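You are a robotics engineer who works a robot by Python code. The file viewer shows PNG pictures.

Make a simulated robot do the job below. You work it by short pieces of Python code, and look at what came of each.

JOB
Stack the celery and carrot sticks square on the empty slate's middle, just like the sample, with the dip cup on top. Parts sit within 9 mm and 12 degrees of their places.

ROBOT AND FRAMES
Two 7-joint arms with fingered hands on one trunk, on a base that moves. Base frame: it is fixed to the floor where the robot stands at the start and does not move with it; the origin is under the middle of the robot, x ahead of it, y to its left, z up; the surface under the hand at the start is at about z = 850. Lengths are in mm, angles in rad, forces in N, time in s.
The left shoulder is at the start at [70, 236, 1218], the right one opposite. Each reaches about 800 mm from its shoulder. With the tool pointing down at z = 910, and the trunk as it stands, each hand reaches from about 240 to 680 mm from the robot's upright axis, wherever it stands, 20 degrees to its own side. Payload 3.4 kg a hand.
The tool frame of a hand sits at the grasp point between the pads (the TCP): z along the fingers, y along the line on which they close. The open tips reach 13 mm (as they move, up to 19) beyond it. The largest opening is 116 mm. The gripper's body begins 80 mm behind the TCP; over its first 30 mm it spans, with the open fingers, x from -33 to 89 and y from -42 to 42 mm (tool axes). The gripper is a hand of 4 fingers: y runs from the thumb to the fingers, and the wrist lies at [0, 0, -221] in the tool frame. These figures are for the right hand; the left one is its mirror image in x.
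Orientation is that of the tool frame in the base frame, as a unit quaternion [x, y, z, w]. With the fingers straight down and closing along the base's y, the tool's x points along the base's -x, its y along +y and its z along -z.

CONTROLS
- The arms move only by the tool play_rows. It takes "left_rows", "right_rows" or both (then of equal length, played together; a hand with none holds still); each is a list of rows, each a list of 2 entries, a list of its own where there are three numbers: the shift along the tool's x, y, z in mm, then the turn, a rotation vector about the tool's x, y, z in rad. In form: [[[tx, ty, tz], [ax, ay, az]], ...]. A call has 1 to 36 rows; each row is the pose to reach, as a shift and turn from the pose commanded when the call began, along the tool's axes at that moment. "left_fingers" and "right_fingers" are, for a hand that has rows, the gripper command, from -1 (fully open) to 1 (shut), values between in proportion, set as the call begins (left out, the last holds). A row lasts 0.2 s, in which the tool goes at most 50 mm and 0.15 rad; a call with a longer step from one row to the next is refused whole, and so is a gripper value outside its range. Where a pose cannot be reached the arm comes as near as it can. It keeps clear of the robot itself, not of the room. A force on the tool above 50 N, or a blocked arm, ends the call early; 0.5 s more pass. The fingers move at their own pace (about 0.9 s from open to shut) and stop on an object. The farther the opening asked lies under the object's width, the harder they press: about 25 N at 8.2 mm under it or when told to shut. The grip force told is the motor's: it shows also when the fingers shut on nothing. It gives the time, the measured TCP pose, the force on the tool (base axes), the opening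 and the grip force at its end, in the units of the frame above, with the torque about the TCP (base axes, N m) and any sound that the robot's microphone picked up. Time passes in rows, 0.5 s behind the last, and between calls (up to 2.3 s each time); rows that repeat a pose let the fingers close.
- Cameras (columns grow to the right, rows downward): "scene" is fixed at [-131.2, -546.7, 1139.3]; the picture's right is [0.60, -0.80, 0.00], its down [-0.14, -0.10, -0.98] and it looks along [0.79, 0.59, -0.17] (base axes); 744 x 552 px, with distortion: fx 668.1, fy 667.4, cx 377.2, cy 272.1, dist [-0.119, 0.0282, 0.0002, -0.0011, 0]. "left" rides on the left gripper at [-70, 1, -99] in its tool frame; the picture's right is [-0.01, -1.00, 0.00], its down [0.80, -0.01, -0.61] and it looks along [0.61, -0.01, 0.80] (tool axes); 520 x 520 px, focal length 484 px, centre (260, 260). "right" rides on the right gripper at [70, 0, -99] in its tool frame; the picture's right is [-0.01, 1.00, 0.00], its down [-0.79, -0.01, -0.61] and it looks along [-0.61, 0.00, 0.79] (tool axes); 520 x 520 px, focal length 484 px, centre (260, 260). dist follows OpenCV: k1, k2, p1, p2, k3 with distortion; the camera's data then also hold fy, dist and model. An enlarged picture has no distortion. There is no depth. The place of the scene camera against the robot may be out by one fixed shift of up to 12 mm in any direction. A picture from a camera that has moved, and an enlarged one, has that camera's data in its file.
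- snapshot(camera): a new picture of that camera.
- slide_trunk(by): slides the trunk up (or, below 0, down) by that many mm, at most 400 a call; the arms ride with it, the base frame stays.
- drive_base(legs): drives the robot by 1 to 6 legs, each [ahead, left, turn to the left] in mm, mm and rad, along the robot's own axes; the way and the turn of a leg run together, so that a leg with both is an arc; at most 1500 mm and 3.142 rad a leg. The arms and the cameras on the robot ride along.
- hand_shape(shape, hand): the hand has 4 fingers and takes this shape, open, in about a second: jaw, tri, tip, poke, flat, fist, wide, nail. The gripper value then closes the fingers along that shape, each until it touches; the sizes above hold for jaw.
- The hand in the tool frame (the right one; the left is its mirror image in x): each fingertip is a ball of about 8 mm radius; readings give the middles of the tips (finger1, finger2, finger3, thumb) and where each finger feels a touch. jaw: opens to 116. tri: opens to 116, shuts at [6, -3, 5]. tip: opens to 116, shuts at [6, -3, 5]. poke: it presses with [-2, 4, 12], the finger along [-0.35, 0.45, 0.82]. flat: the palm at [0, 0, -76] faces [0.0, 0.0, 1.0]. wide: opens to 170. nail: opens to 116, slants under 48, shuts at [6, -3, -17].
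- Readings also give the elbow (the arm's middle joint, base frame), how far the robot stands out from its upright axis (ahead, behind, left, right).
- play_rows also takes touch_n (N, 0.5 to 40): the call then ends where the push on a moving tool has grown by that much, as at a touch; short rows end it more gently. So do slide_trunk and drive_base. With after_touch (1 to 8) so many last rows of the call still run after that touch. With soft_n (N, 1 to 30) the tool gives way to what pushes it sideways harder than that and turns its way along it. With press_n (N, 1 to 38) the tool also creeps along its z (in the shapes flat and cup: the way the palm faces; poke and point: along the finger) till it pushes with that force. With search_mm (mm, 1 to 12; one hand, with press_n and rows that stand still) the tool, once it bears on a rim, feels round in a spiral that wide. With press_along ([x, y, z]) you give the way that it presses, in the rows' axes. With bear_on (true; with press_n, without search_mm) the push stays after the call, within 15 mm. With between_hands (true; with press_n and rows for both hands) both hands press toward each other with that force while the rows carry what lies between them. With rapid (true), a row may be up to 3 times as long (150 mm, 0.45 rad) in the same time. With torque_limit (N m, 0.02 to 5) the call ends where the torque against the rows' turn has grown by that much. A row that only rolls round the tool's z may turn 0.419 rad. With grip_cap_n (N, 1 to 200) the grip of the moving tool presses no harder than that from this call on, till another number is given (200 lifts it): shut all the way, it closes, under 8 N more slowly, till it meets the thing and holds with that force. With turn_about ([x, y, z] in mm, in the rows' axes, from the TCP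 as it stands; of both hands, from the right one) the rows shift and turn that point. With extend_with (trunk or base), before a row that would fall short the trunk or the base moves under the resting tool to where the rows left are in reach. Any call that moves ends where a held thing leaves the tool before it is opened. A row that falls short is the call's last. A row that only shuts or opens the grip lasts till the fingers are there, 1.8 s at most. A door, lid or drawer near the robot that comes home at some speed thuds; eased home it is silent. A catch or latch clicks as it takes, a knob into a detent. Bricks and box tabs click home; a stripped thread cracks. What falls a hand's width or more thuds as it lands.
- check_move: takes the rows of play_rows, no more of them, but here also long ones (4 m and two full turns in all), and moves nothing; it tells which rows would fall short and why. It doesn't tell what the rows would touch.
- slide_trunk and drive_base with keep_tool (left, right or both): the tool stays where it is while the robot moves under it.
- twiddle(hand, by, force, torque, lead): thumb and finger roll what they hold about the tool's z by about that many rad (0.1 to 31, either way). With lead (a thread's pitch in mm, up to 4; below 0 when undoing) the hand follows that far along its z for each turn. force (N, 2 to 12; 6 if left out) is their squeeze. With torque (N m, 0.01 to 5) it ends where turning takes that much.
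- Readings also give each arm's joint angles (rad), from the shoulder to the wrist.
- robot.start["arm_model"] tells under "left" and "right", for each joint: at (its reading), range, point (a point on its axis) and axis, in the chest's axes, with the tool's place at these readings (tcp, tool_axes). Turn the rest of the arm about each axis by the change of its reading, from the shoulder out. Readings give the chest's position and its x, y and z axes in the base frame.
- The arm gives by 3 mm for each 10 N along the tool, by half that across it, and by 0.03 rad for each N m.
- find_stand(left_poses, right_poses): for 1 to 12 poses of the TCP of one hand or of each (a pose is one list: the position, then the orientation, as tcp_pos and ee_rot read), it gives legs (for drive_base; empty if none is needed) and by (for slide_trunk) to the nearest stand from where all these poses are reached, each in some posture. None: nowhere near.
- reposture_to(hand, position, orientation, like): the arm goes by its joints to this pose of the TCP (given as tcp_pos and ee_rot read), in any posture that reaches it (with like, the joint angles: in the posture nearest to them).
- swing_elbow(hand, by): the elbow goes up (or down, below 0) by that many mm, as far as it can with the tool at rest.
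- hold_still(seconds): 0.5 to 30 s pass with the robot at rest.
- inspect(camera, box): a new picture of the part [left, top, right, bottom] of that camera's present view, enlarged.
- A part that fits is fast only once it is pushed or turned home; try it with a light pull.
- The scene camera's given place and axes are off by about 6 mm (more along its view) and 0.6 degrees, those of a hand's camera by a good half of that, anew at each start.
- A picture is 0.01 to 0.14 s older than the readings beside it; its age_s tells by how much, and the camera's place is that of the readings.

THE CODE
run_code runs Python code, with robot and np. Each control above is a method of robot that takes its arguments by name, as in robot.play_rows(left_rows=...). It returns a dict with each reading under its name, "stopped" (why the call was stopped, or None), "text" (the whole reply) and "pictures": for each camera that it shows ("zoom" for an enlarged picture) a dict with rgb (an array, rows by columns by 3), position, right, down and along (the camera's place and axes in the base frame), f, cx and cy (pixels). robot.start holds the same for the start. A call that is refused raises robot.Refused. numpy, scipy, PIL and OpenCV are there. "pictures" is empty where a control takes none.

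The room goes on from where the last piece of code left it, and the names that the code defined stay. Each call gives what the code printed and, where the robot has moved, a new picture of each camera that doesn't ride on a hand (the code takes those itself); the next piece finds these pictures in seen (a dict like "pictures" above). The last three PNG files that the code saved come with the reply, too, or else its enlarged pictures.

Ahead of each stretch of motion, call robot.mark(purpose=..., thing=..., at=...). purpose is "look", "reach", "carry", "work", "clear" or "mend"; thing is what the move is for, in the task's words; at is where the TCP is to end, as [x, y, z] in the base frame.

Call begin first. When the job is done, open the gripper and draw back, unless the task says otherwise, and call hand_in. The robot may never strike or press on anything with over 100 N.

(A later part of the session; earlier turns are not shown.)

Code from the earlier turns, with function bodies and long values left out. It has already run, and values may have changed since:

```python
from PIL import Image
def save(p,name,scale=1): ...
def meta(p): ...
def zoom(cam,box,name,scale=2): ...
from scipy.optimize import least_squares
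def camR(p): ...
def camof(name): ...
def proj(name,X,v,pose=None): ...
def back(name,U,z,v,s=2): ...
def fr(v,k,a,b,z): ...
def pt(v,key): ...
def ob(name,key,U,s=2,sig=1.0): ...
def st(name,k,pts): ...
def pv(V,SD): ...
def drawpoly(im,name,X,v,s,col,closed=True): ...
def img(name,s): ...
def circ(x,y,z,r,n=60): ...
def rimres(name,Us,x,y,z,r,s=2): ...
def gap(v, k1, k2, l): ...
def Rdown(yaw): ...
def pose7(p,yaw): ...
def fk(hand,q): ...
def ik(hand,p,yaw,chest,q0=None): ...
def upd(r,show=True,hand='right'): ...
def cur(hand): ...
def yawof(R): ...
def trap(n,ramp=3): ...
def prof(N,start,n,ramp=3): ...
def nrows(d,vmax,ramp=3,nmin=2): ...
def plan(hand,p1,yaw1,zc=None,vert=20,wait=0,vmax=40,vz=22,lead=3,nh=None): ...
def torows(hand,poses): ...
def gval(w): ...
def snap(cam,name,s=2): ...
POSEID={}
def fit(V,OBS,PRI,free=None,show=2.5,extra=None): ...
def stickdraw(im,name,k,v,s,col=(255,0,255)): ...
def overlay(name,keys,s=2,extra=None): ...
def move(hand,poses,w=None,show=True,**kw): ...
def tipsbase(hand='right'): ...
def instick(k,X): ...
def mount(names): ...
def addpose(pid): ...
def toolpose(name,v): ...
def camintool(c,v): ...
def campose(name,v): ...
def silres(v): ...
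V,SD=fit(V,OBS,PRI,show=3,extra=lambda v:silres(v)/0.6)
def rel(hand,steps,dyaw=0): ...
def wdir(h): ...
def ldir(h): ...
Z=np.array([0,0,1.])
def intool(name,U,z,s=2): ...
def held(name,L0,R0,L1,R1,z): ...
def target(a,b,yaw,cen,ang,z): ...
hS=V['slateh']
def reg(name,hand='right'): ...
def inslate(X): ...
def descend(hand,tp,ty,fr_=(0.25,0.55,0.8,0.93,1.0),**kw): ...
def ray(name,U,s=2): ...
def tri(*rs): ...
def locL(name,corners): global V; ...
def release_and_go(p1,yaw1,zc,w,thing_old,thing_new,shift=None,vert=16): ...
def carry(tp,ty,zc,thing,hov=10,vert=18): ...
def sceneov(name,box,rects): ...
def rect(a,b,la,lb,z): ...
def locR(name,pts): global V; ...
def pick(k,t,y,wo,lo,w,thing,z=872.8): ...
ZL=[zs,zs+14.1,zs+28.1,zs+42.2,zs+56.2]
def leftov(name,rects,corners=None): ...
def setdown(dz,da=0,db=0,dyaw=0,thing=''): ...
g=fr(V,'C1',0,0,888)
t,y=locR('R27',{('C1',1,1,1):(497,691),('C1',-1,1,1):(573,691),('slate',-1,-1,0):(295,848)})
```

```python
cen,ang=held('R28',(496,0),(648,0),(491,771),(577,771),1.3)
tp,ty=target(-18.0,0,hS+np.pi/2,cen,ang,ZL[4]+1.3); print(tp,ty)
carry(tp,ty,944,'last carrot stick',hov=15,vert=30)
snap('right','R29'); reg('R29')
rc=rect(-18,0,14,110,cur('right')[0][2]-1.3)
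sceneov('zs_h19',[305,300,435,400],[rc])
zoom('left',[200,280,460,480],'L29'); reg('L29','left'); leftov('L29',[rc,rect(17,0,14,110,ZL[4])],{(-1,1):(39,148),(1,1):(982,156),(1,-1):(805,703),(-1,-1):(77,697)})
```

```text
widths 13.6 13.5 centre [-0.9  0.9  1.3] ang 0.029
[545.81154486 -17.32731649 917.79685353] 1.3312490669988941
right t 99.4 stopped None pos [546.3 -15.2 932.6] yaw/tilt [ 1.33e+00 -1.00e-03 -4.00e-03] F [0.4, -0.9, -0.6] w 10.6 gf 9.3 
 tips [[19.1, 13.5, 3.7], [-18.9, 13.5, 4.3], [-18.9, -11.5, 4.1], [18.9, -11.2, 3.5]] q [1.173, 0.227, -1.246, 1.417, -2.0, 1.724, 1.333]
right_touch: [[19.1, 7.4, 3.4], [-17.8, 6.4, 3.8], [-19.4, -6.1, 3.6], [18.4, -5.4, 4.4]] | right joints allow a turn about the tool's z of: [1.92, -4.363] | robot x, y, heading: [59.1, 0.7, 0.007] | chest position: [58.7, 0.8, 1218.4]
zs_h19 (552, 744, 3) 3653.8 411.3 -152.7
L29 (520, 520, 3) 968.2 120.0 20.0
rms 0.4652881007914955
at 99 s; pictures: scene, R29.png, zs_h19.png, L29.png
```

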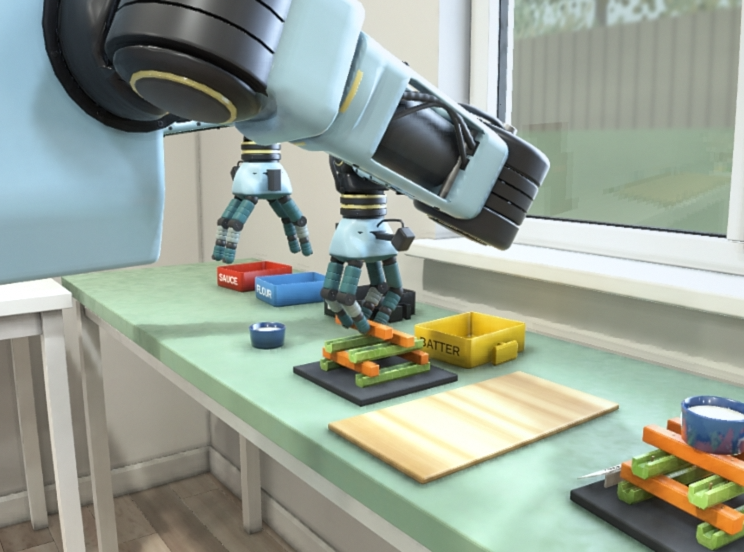

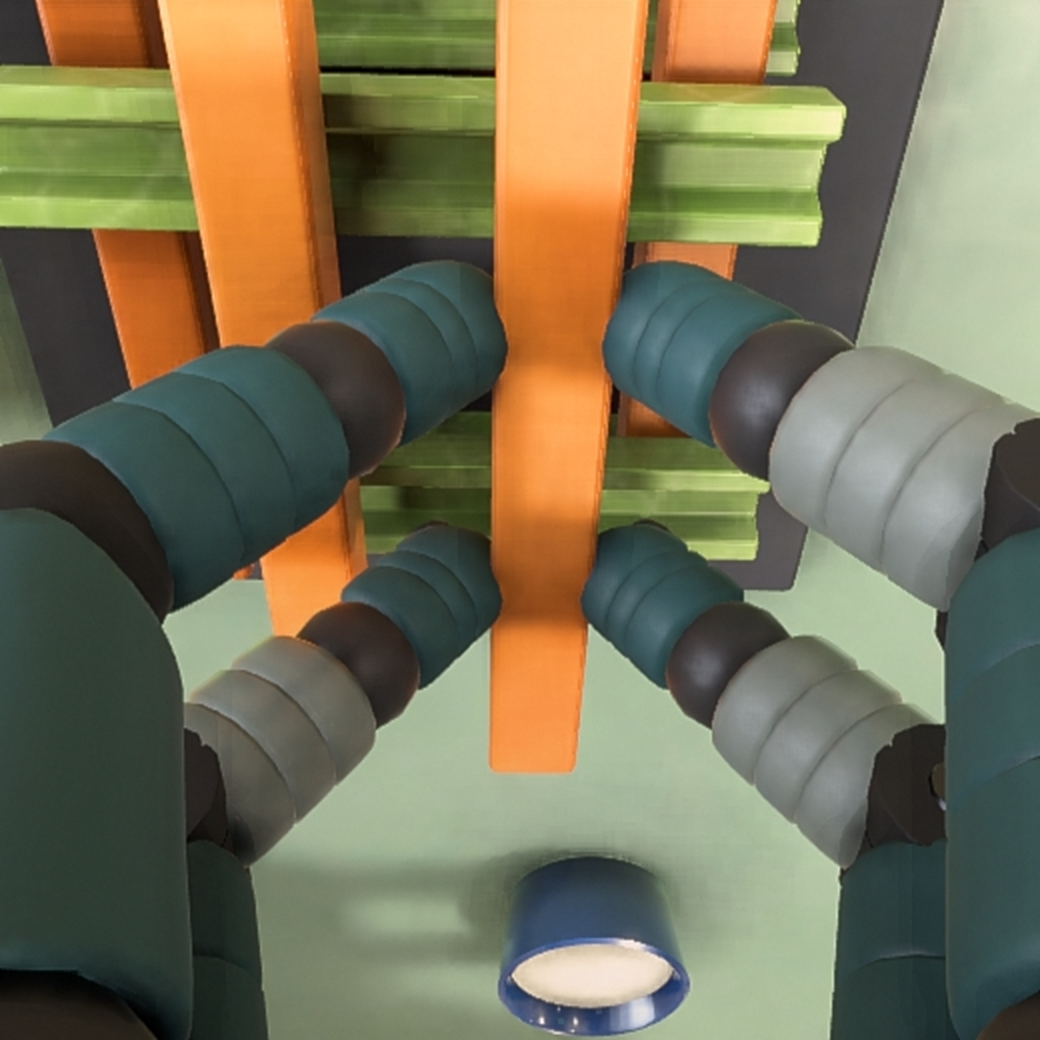

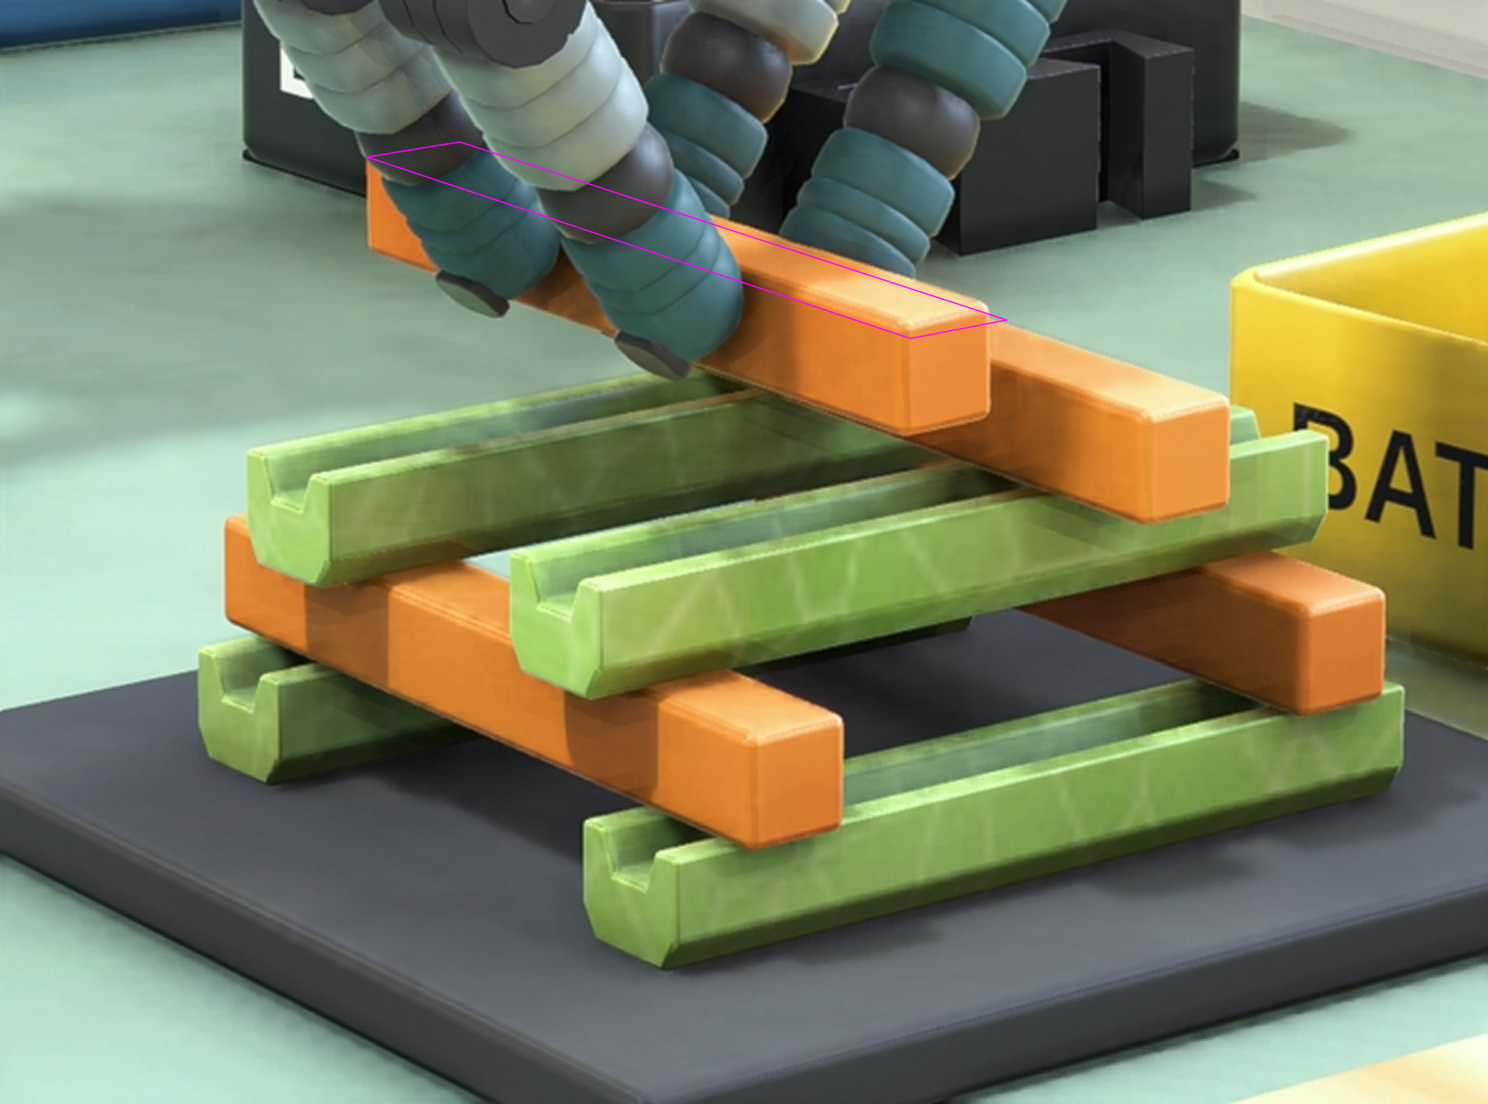

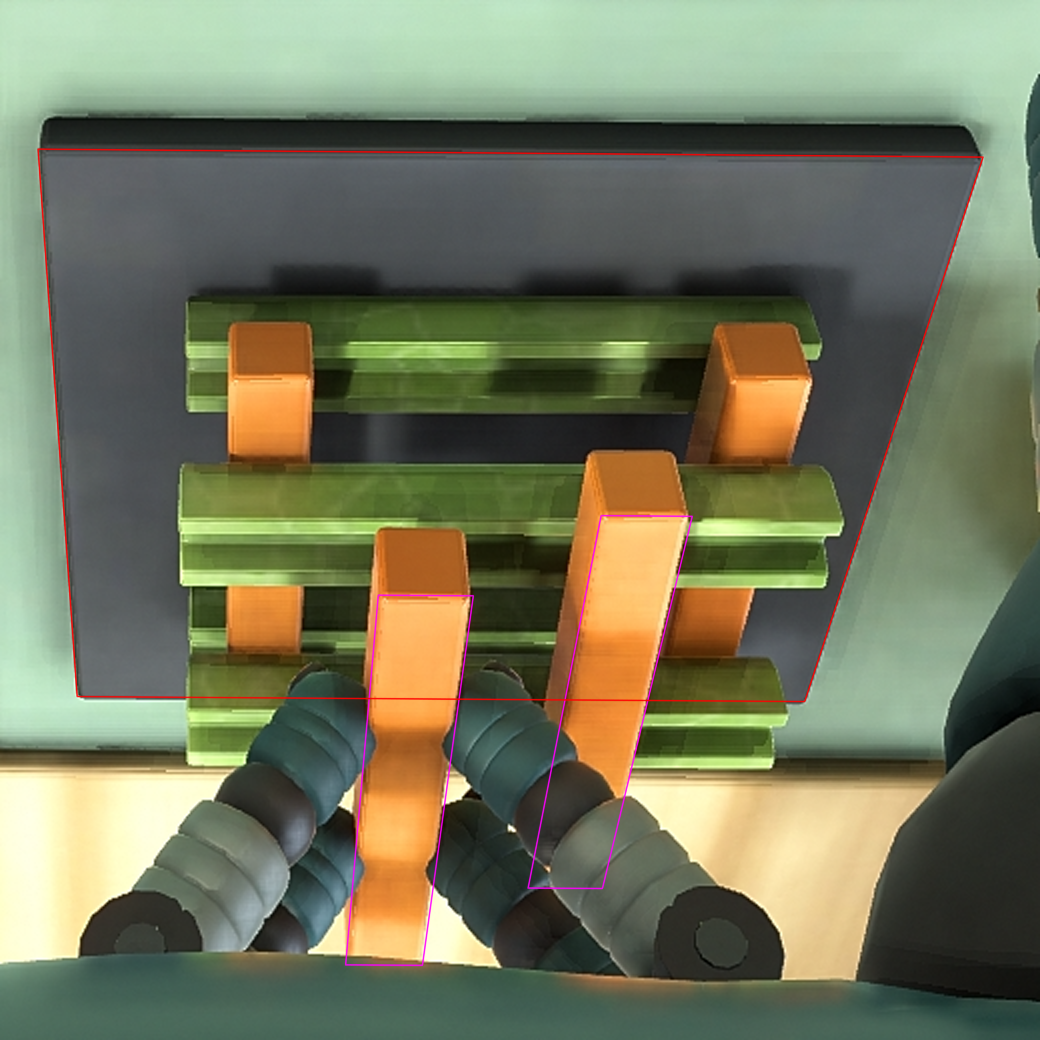

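```python
r=setdown(15.8,da=0.2,db=-0.8,thing='last carrot stick')
snap('right','R30')
sceneov('zs_h20',[305,300,435,400],[rect(-18,0,14,110,ZL[4])])
zoom('left',[200,280,460,480],'L30'); reg('L30','left'); leftov('L30',[rect(-18,0,14,110,ZL[4]),rect(17,0,14,110,ZL[4])],{(-1,1):(39,148),(1,1):(982,156),(1,-1):(805,703),(-1,-1):(77,697)})
```

```text
right t 101.4 stopped None pos [545.6 -15.4 917.6] yaw/tilt [ 1.33  -0.002 -0.003] F [-0.1, -0.5, -0.3] w 9.6 gf 9.6 
 tips [[19.1, 13.5, 3.7], [-18.9, 13.5, 4.3], [-18.9, -11.5, 4.1], [18.9, -11.2, 3.5]] q [1.15, 0.232, -1.262, 1.41, -2.018, 1.693, 1.326]
right_touch: [[19.0, 8.0, 3.7], [-18.7, 7.1, 4.0], [-19.7, -7.7, 4.1], [18.6, -4.9, 4.0]] | right joints allow a turn about the tool's z of: [1.92, -4.363] | robot x, y, heading: [59.1, 0.7, 0.007] | chest position: [58.7, 0.7, 1218.4]
zs_h20 (552, 744, 3) 3653.8 411.3 -152.7
L30 (520, 520, 3) 968.2 120.0 20.0
rms 0.48601162879247195
at 101 s; pictures: scene, R30.png, zs_h20.png, L30.png
```

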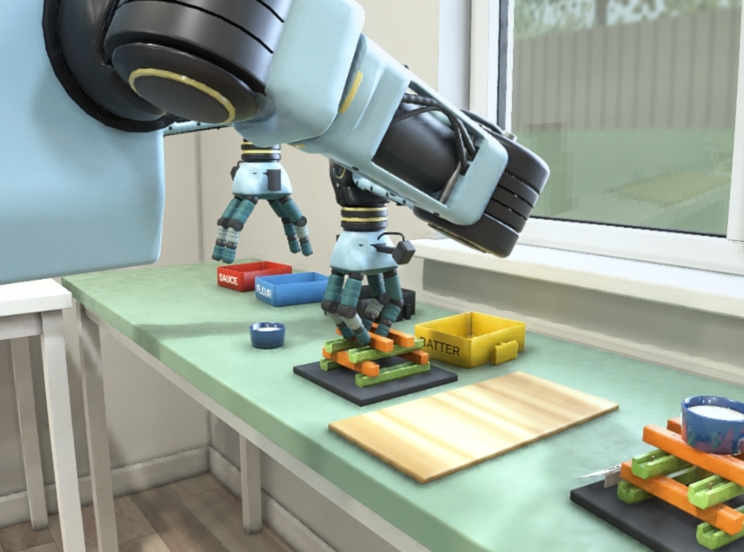

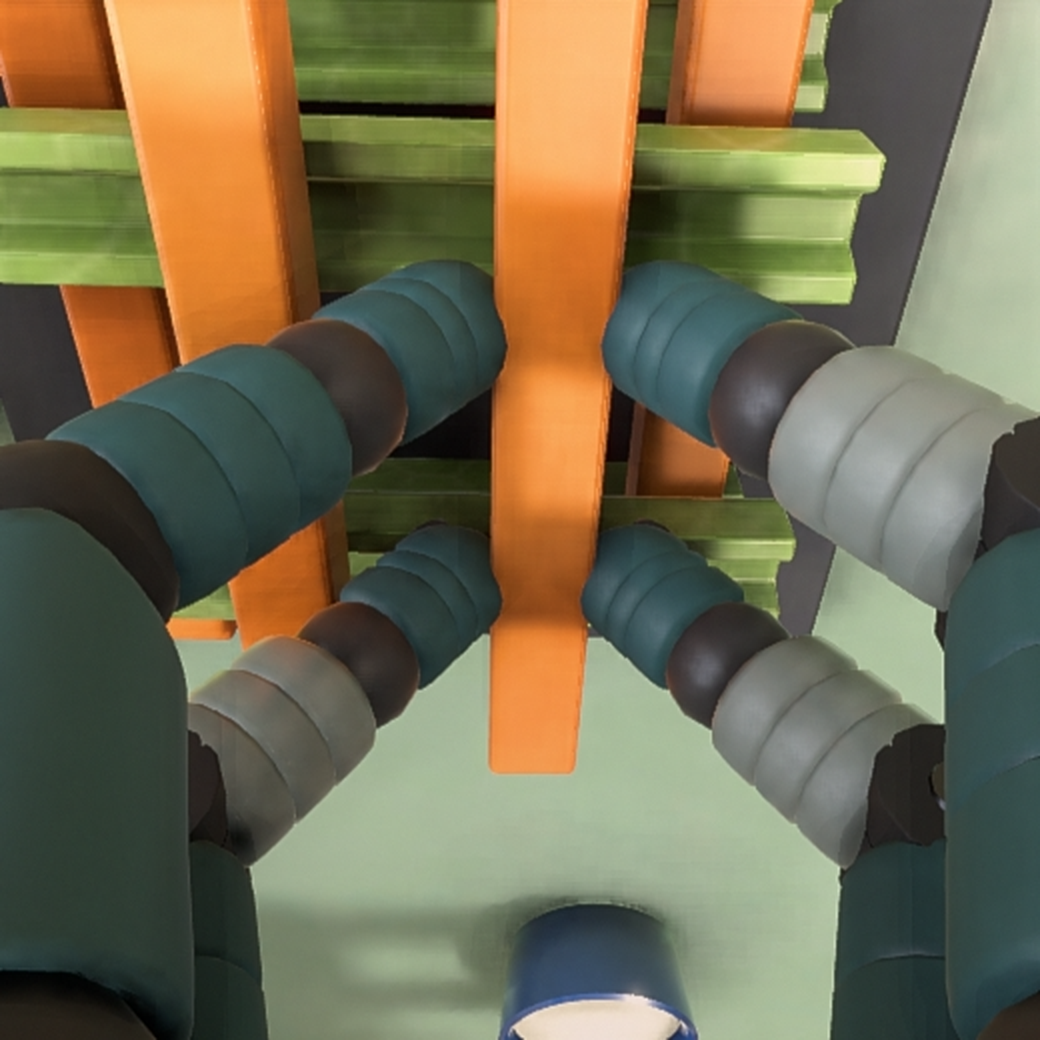

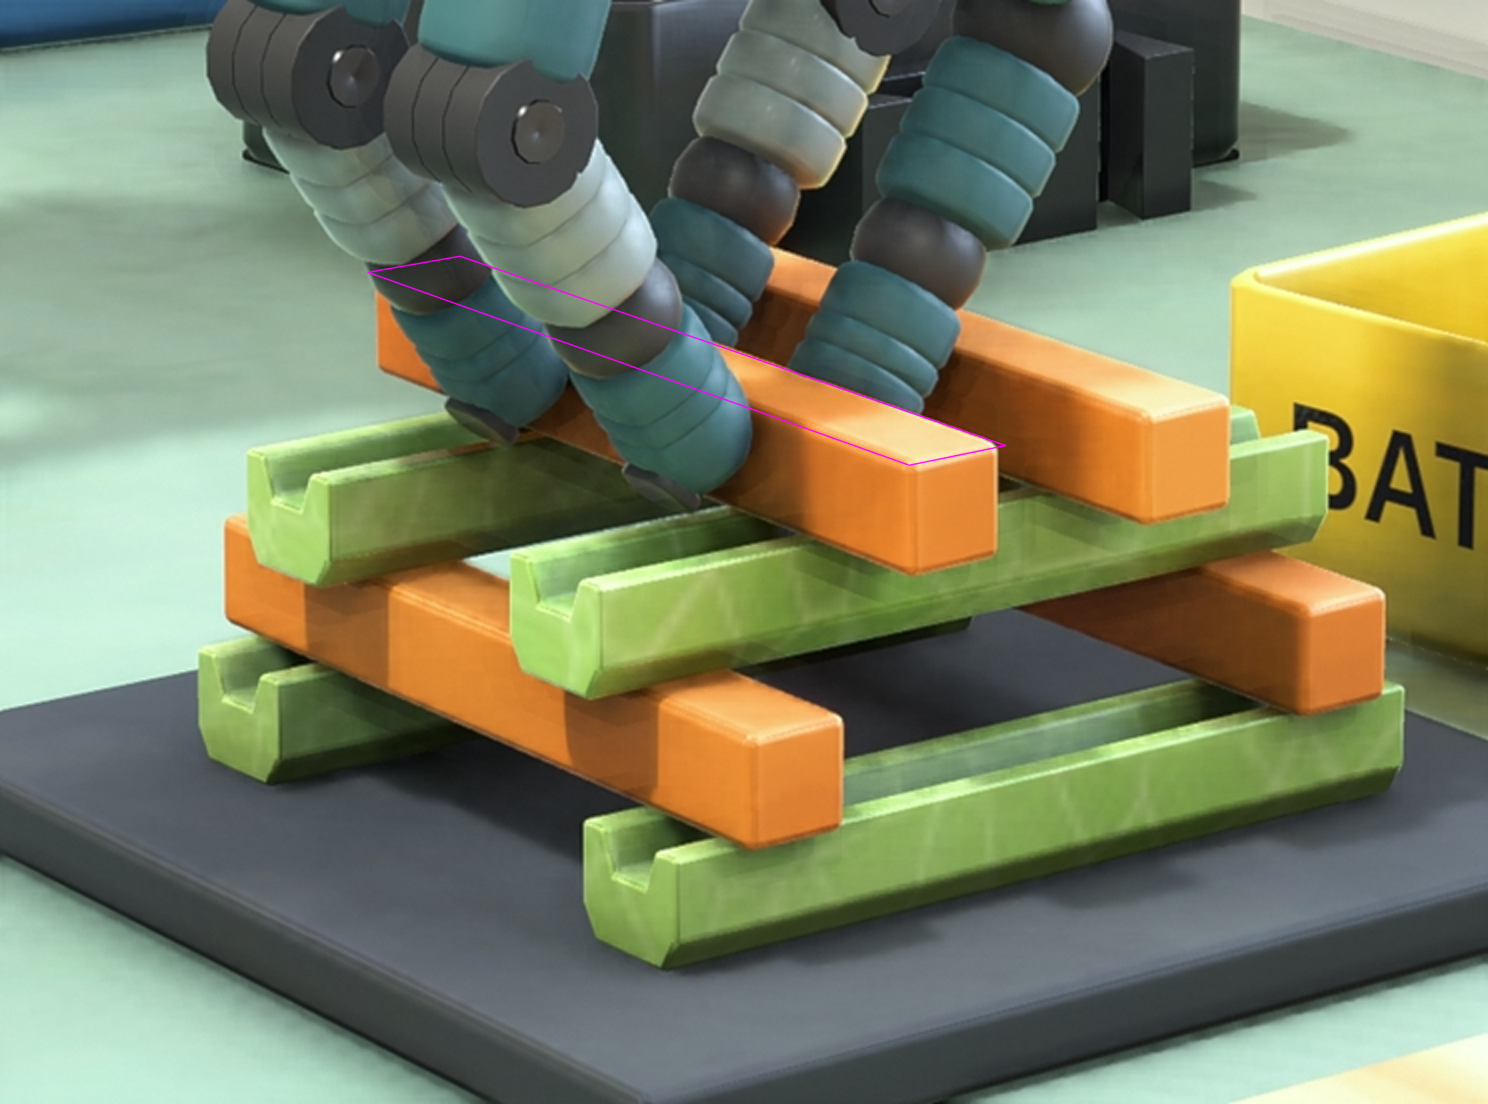

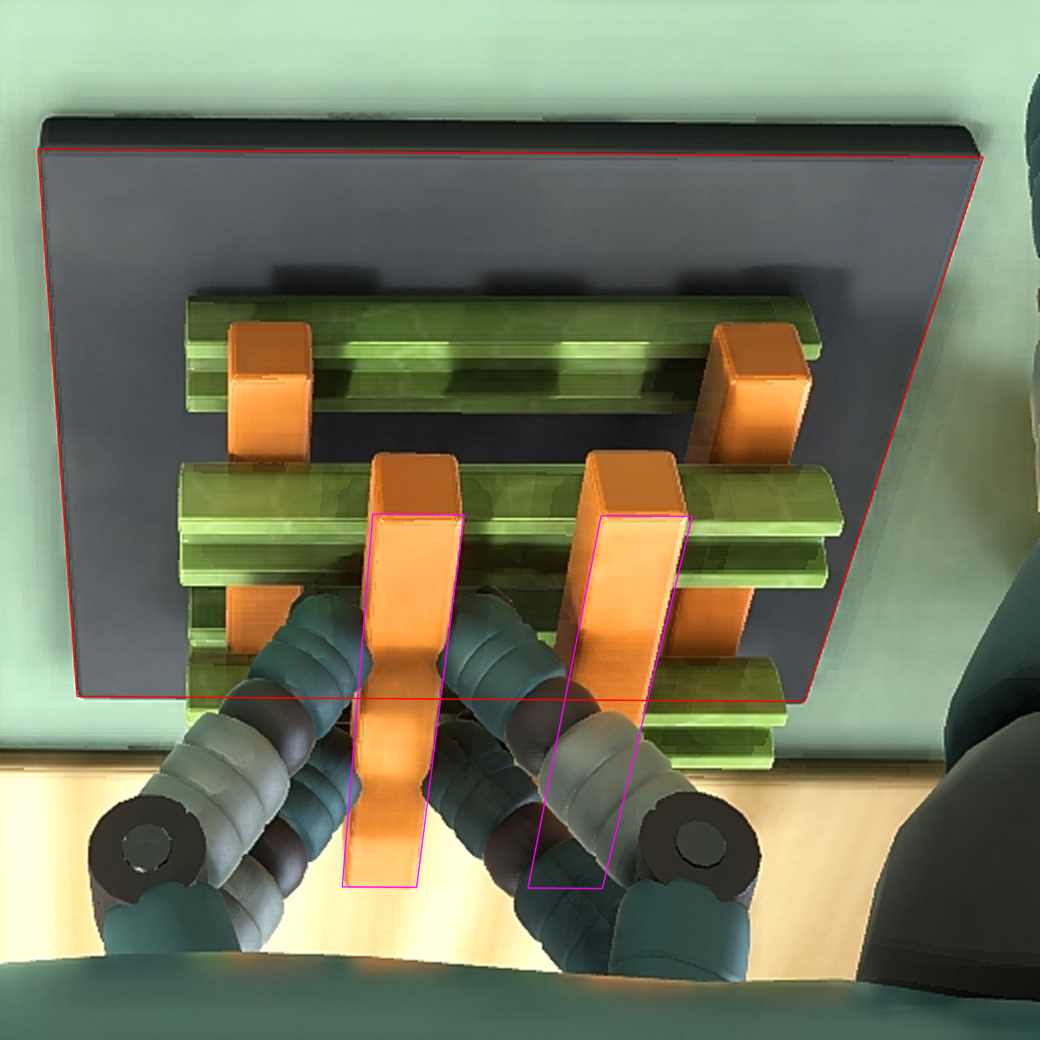

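```python
snap('left','L31'); POSEID['L31']='pL30'
zoom('left',[190,0,350,160],'L31z'); POSEID['L31z']='pL30'
zoom('scene',[240,310,300,360],'zs_cup')
```

```text
L31z (520, 520, 3) 1573.4 227.5 845.0
zs_cup (552, 744, 3) 7282.5 1545.7 -414.3
at 101 s; pictures: L31.png, L31z.png, zs_cup.png
```

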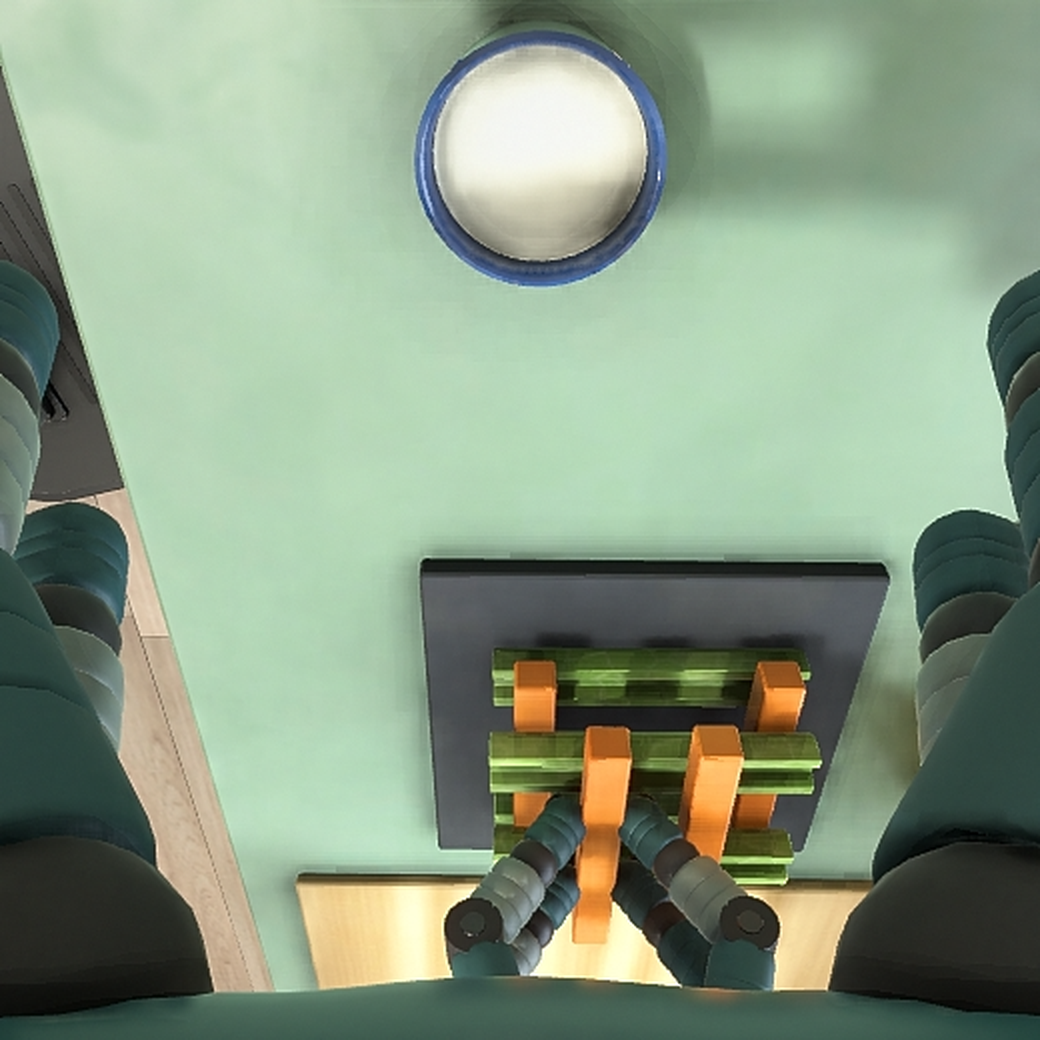

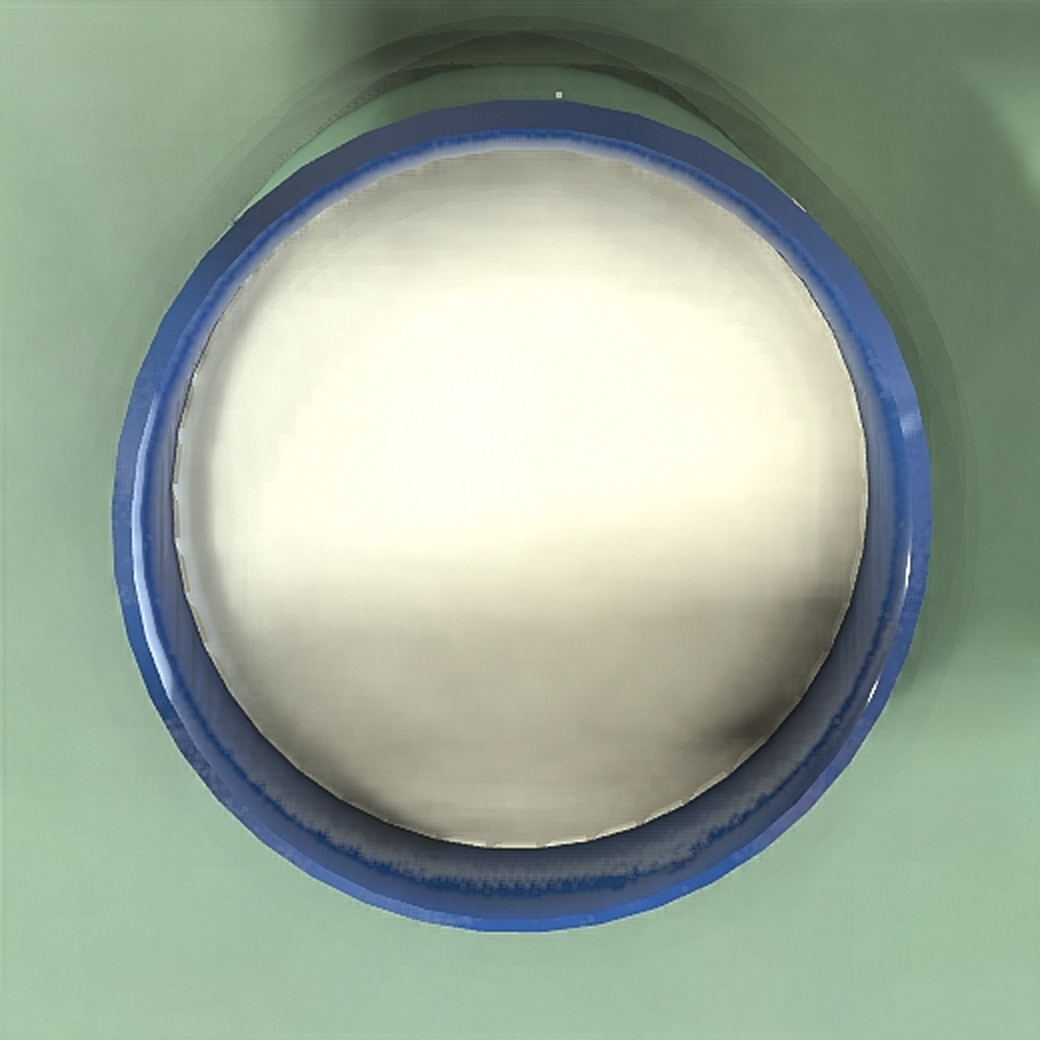

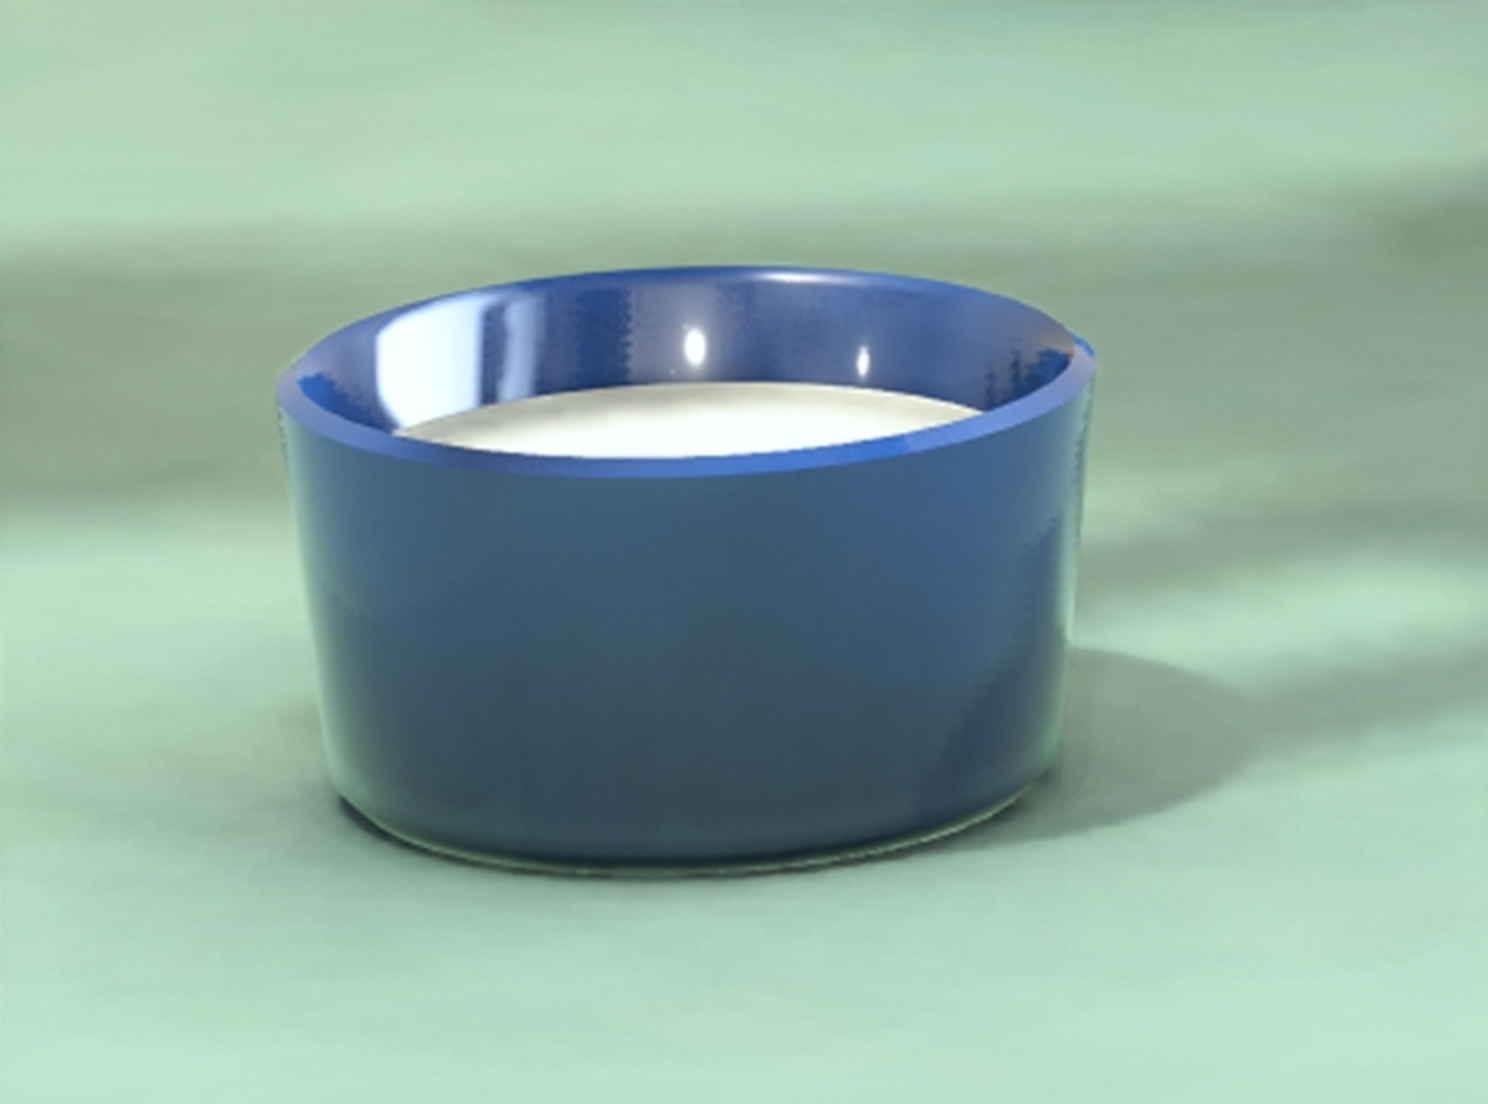

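```python
A=[(112,520),(931,515),(525,100),(520,932),(232,225),(808,213),(232,812),(812,808)]
B=[(274,397),(1097,358),(640,479),(400,457),(900,455),(1030,420)]
o=least_squares(lambda q:rimres('L31z',A,*q)+[0.4*x for x in rimres('zs_cup',B,*q)],[578,202,882,29]); print(o.x.round(1),o.fun.round(1))
CUP=o.x.copy(); tl,Rl=toolpose('L31',V); print('left tool',tl.round(1),cur('left')[0])
corr=cur('left')[0]-tl
pl=plan('left',np.r_[CUP[:2],903]+corr,hS+np.pi/2,nh=8)
sh=-0.9*wdir(hS)
prr=rel('right',[0.6*sh+0*Z,sh+0.5*Z,sh+2*Z,sh+6*Z,sh+13*Z,sh+21*Z,sh+28*Z,sh+32*Z])
print(robot.check_move(left_rows=torows('left',pl),right_rows=torows('right',prr))['text'])
robot.mark(purpose='reach',thing='dip cup (right hand lets go of the last carrot stick)',at=[CUP[0],CUP[1],903])
r=upd(robot.play_rows(left_rows=torows('left',pl),right_rows=torows('right',prr),left_fingers=gval(68),right_fingers=gval(17.5)),hand=['left','right'])
snap('left','L32'); reg('L32','left')
im=img('L32',2); drawpoly(im,'L32',circ(*CUP),V,2,(255,0,255)); Image.fromarray(im).save('L32.png')
sceneov('zs_h21',[305,300,435,400],[rect(-18,0,14,110,ZL[4]),rect(17,0,14,110,ZL[4])])
```

```text
[580.4 203.9 881.2  28.8] [ 0.  -0.1 -0.  -0.   0.1  0.  -0.1  0.   0.   0.1  0.1 -0.2  0.   0.1]
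left tool [ 576.3  204.9 1001.5] [ 576.5  205.9 1001. ]
every row is in reach
left fingertips at the last pose, as now bent (base frame): [[522.0, 239.0, 898.0], [512.0, 202.0, 898.0], [639.0, 168.0, 898.0], [649.0, 204.0, 898.0]]
right fingertips at the last pose, as now bent (base frame): [[527.0, -32.0, 945.0], [537.0, 5.0, 945.0], [562.0, -1.0, 945.0], [552.0, -38.0, 945.0]]
left t 103.5 stopped None pos [578.8 204.9 902.4] yaw/tilt [ 1.303e+00 -1.000e-03 -4.000e-03] F [-0.1, -0.1, -0.8] w 67.4 gf 0.0 
 tips [[-19.0, 40.8, 5.5], [18.7, 41.0, 5.6], [18.5, -41.1, 4.1], [-19.1, -43.0, 4.9]] q [1.225, 0.717, -1.372, 1.504, -1.826, 1.517, 0.499]
right t 103.5 stopped None pos [546.4 -16.5 948.8] yaw/tilt [ 1.33  -0.005 -0.003] F [0.0, 0.0, 0.1] w 17.6 gf 0.1 
 tips [[19.0, 17.1, 4.2], [-17.7, 17.3, 4.4], [-19.6, -15.6, 4.0], [19.0, -15.3, 4.7]] q [1.196, 0.236, -1.23, 1.438, -1.979, 1.752, 1.344]
left joints allow a turn about the tool's z of: [3.491, -2.793] | right joints allow a turn about the tool's z of: [1.745, -4.363] | robot x, y, heading: [59.1, 0.7, 0.007] | chest position: [58.7, 0.7, 1218.4]
zs_h21 (552, 744, 3) 3653.8 411.3 -152.7
at 104 s; pictures: scene, L32.png, zs_h21.png
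```

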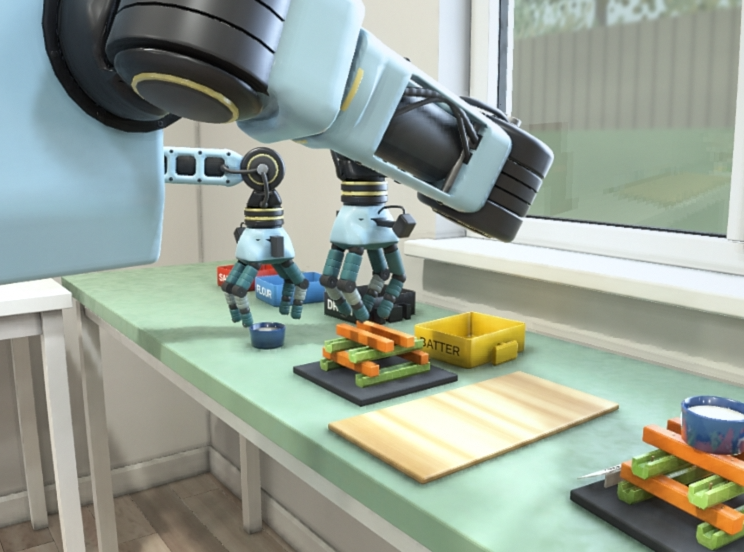

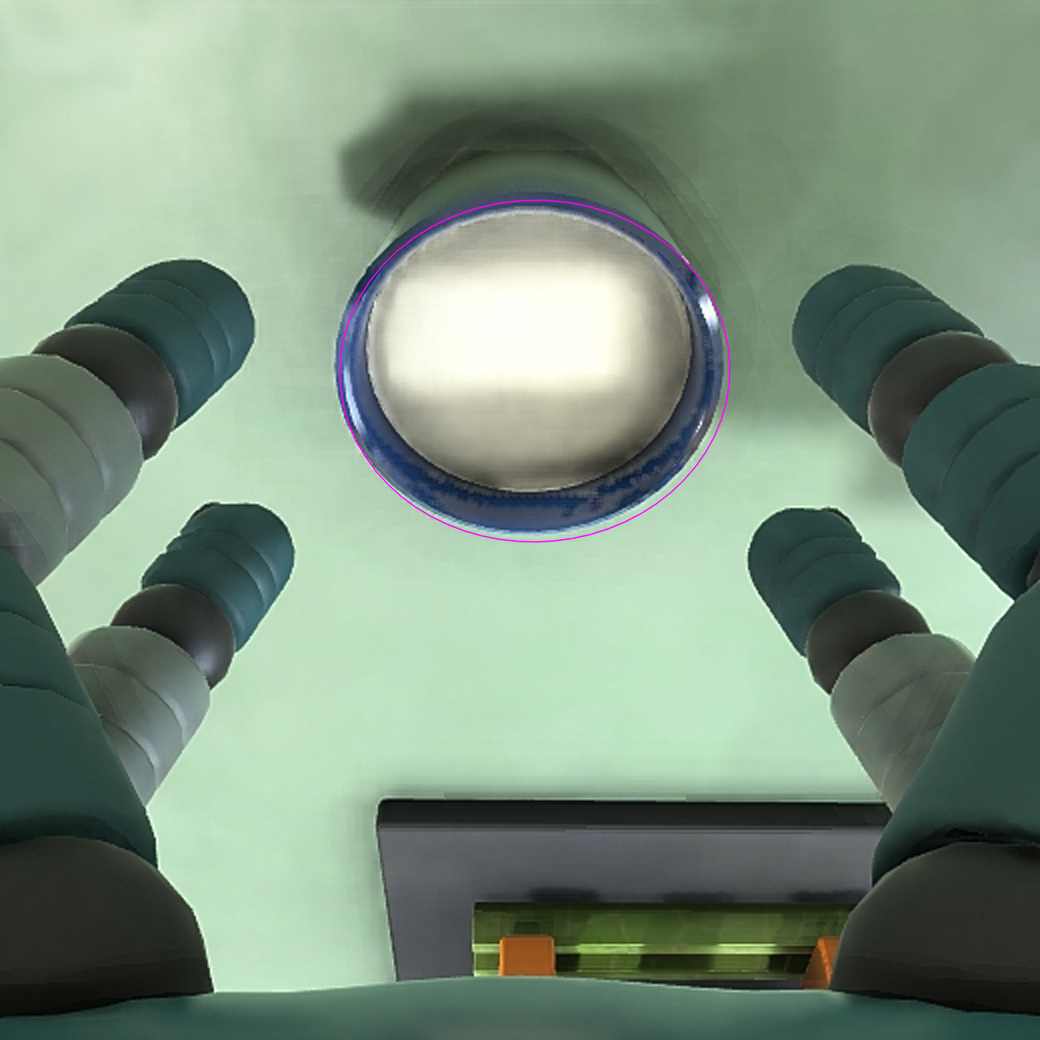

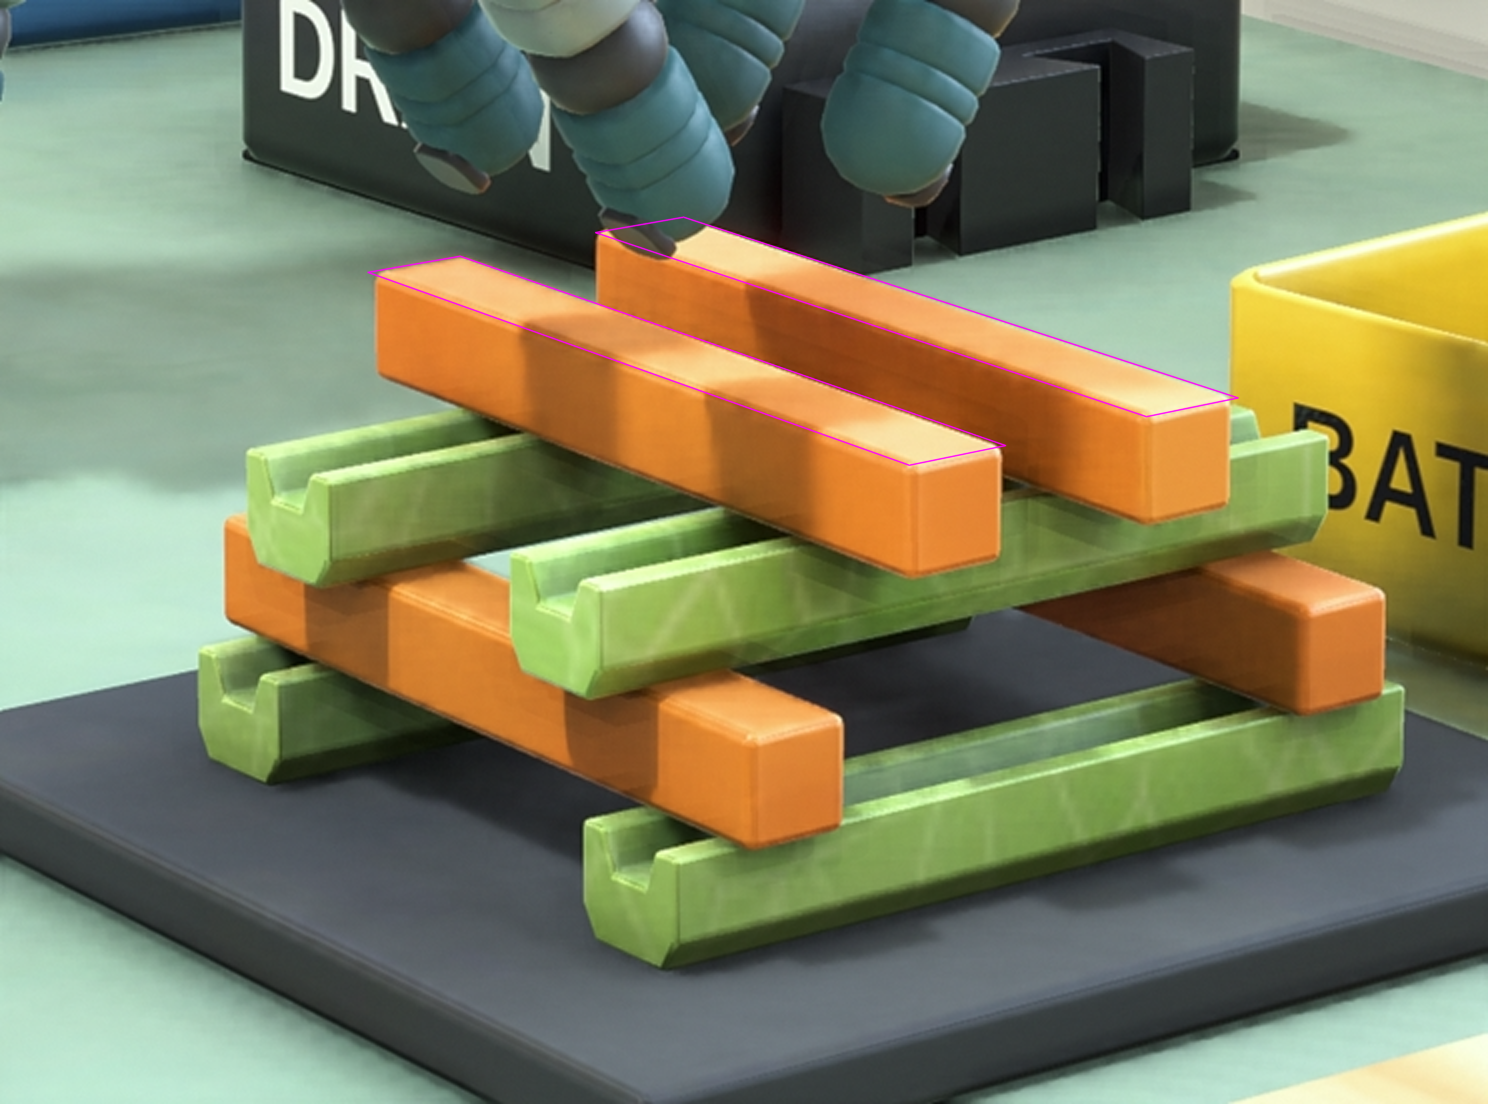

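```python
def cupintool(name,Us,z0):
    o=least_squares(lambda q:[np.hypot(*(intool(name,U,q[2])[:2]-q[:2]))-CUP[3] for U in Us]+[(q[2]-z0)*0.3],[0,0,z0]); print('cup in tool',o.x.round(1),o.fun.round(1)); return o.x
c=cupintool('L32',[(336,370),(724,370),(530,193),(530,535),(385,252),(690,265),(400,490),(665,485)],21.2)
p0,R0=cur('left'); off=R0.apply([c[0],c[1],0]); 
zg=874.5; dz=(CUP[2]+c[2])-zg   # present height of the tool by the picture, less the grip height
print(off,dz)
n=10
prr=plan('right',fr(V,'slate',-10,-210,995),hS+np.pi/2,nh=n)
s=trap(n); pl=[(p0+np.r_[off[:2]*min(1,a*3),-dz*a],R0) for a in s]
print(robot.check_move(left_rows=torows('left',pl),right_rows=torows('right',prr))['text'])
robot.mark(purpose='reach',thing='dip cup (right hand draws back)',at=[CUP[0],CUP[1],zg])
r=upd(robot.play_rows(left_rows=torows('left',pl),right_rows=torows('right',prr),right_fingers=-1),hand=['left','right'])
if r['stopped'] is None:
    r=move('left',rel('left',[[0,0,0]]),w=0,grip_cap_n=10)
snap('left','L33'); reg('L33','left'); zoom('scene',[220,280,320,360],'zs_cup2'); snap('right','R33'); reg('R33')
```

```text
cup in tool [-0.1 -1.2 22.5] [ 0.1 -0.  -0.1  0.  -0.1  0.  -0.2 -0.2  0.4]
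[ 1.14614273 -0.22965192  0.00196598] 29.244905861731922
every row is in reach
left fingertips at the last pose, as now bent (base frame): [[547.0, 232.0, 869.0], [537.0, 196.0, 869.0], [616.0, 174.0, 869.0], [627.0, 211.0, 869.0]]
right fingertips at the last pose, as now bent (base frame): [[475.0, -235.0, 990.0], [485.0, -198.0, 991.0], [517.0, -207.0, 991.0], [507.0, -244.0, 990.0]]
left t 106.8 stopped None pos [581.  203.4 873.4] yaw/tilt [ 1.303 -0.002 -0.003] F [-0.4, 0.6, 0.3] w 67.4 gf 0.1 
 tips [[-19.0, 40.8, 5.5], [18.7, 41.0, 5.6], [18.5, -41.1, 4.1], [-19.1, -43.0, 4.9]] q [1.182, 0.689, -1.395, 1.45, -1.859, 1.456, 0.482]
right t 106.8 stopped None pos [ 498.5 -219.6  995.9] yaw/tilt [ 1.304e+00  2.000e-03 -1.000e-03] F [0.2, -0.4, -0.1] w 115.9 gf 0.0 
 tips [[19.3, 66.5, 4.9], [-19.1, 65.9, 5.1], [-18.9, -66.3, 4.3], [19.2, -66.1, 5.0]] q [1.152, 0.953, -1.089, 1.969, -1.745, 1.782, 1.204]
left joints allow a turn about the tool's z of: [3.491, -2.618] | right joints allow a turn about the tool's z of: [1.745, -4.189] | robot x, y, heading: [59.1, 0.7, 0.007] | chest position: [58.3, 0.2, 1219.3]
left t 108.6 stopped None pos [581.1 203.3 873.1] yaw/tilt [ 1.303e+00 -1.000e-03 -4.000e-03] F [-0.4, 0.0, 0.2] w 40.1 gf 10.0 
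 tips [[-19.3, 28.4, 3.7], [19.5, 27.0, 3.6], [18.7, -26.2, 4.2], [-19.6, -28.8, 4.3]] q [1.182, 0.689, -1.395, 1.45, -1.859, 1.454, 0.482]
left_mean force: [0.09, 0.22, -0.11] | left_touch: [[-15.1, 23.4, 4.9], [15.3, 23.5, 3.5], [15.8, -20.8, 3.6], [-16.0, -22.9, 3.9]] | right_mean force: [0.11, 0.05, -0.05] | left joints allow a turn about the tool's z of: [3.491, -2.618] | robot x, y, heading: [59.1, 0.7, 0.007] | chest position: [58.4, 0.3, 1219.3]
zs_cup2 (552, 744, 3) 4562.3 1108.1 -54.1
at 109 s; pictures: scene, L33.png, zs_cup2.png, R33.png
```

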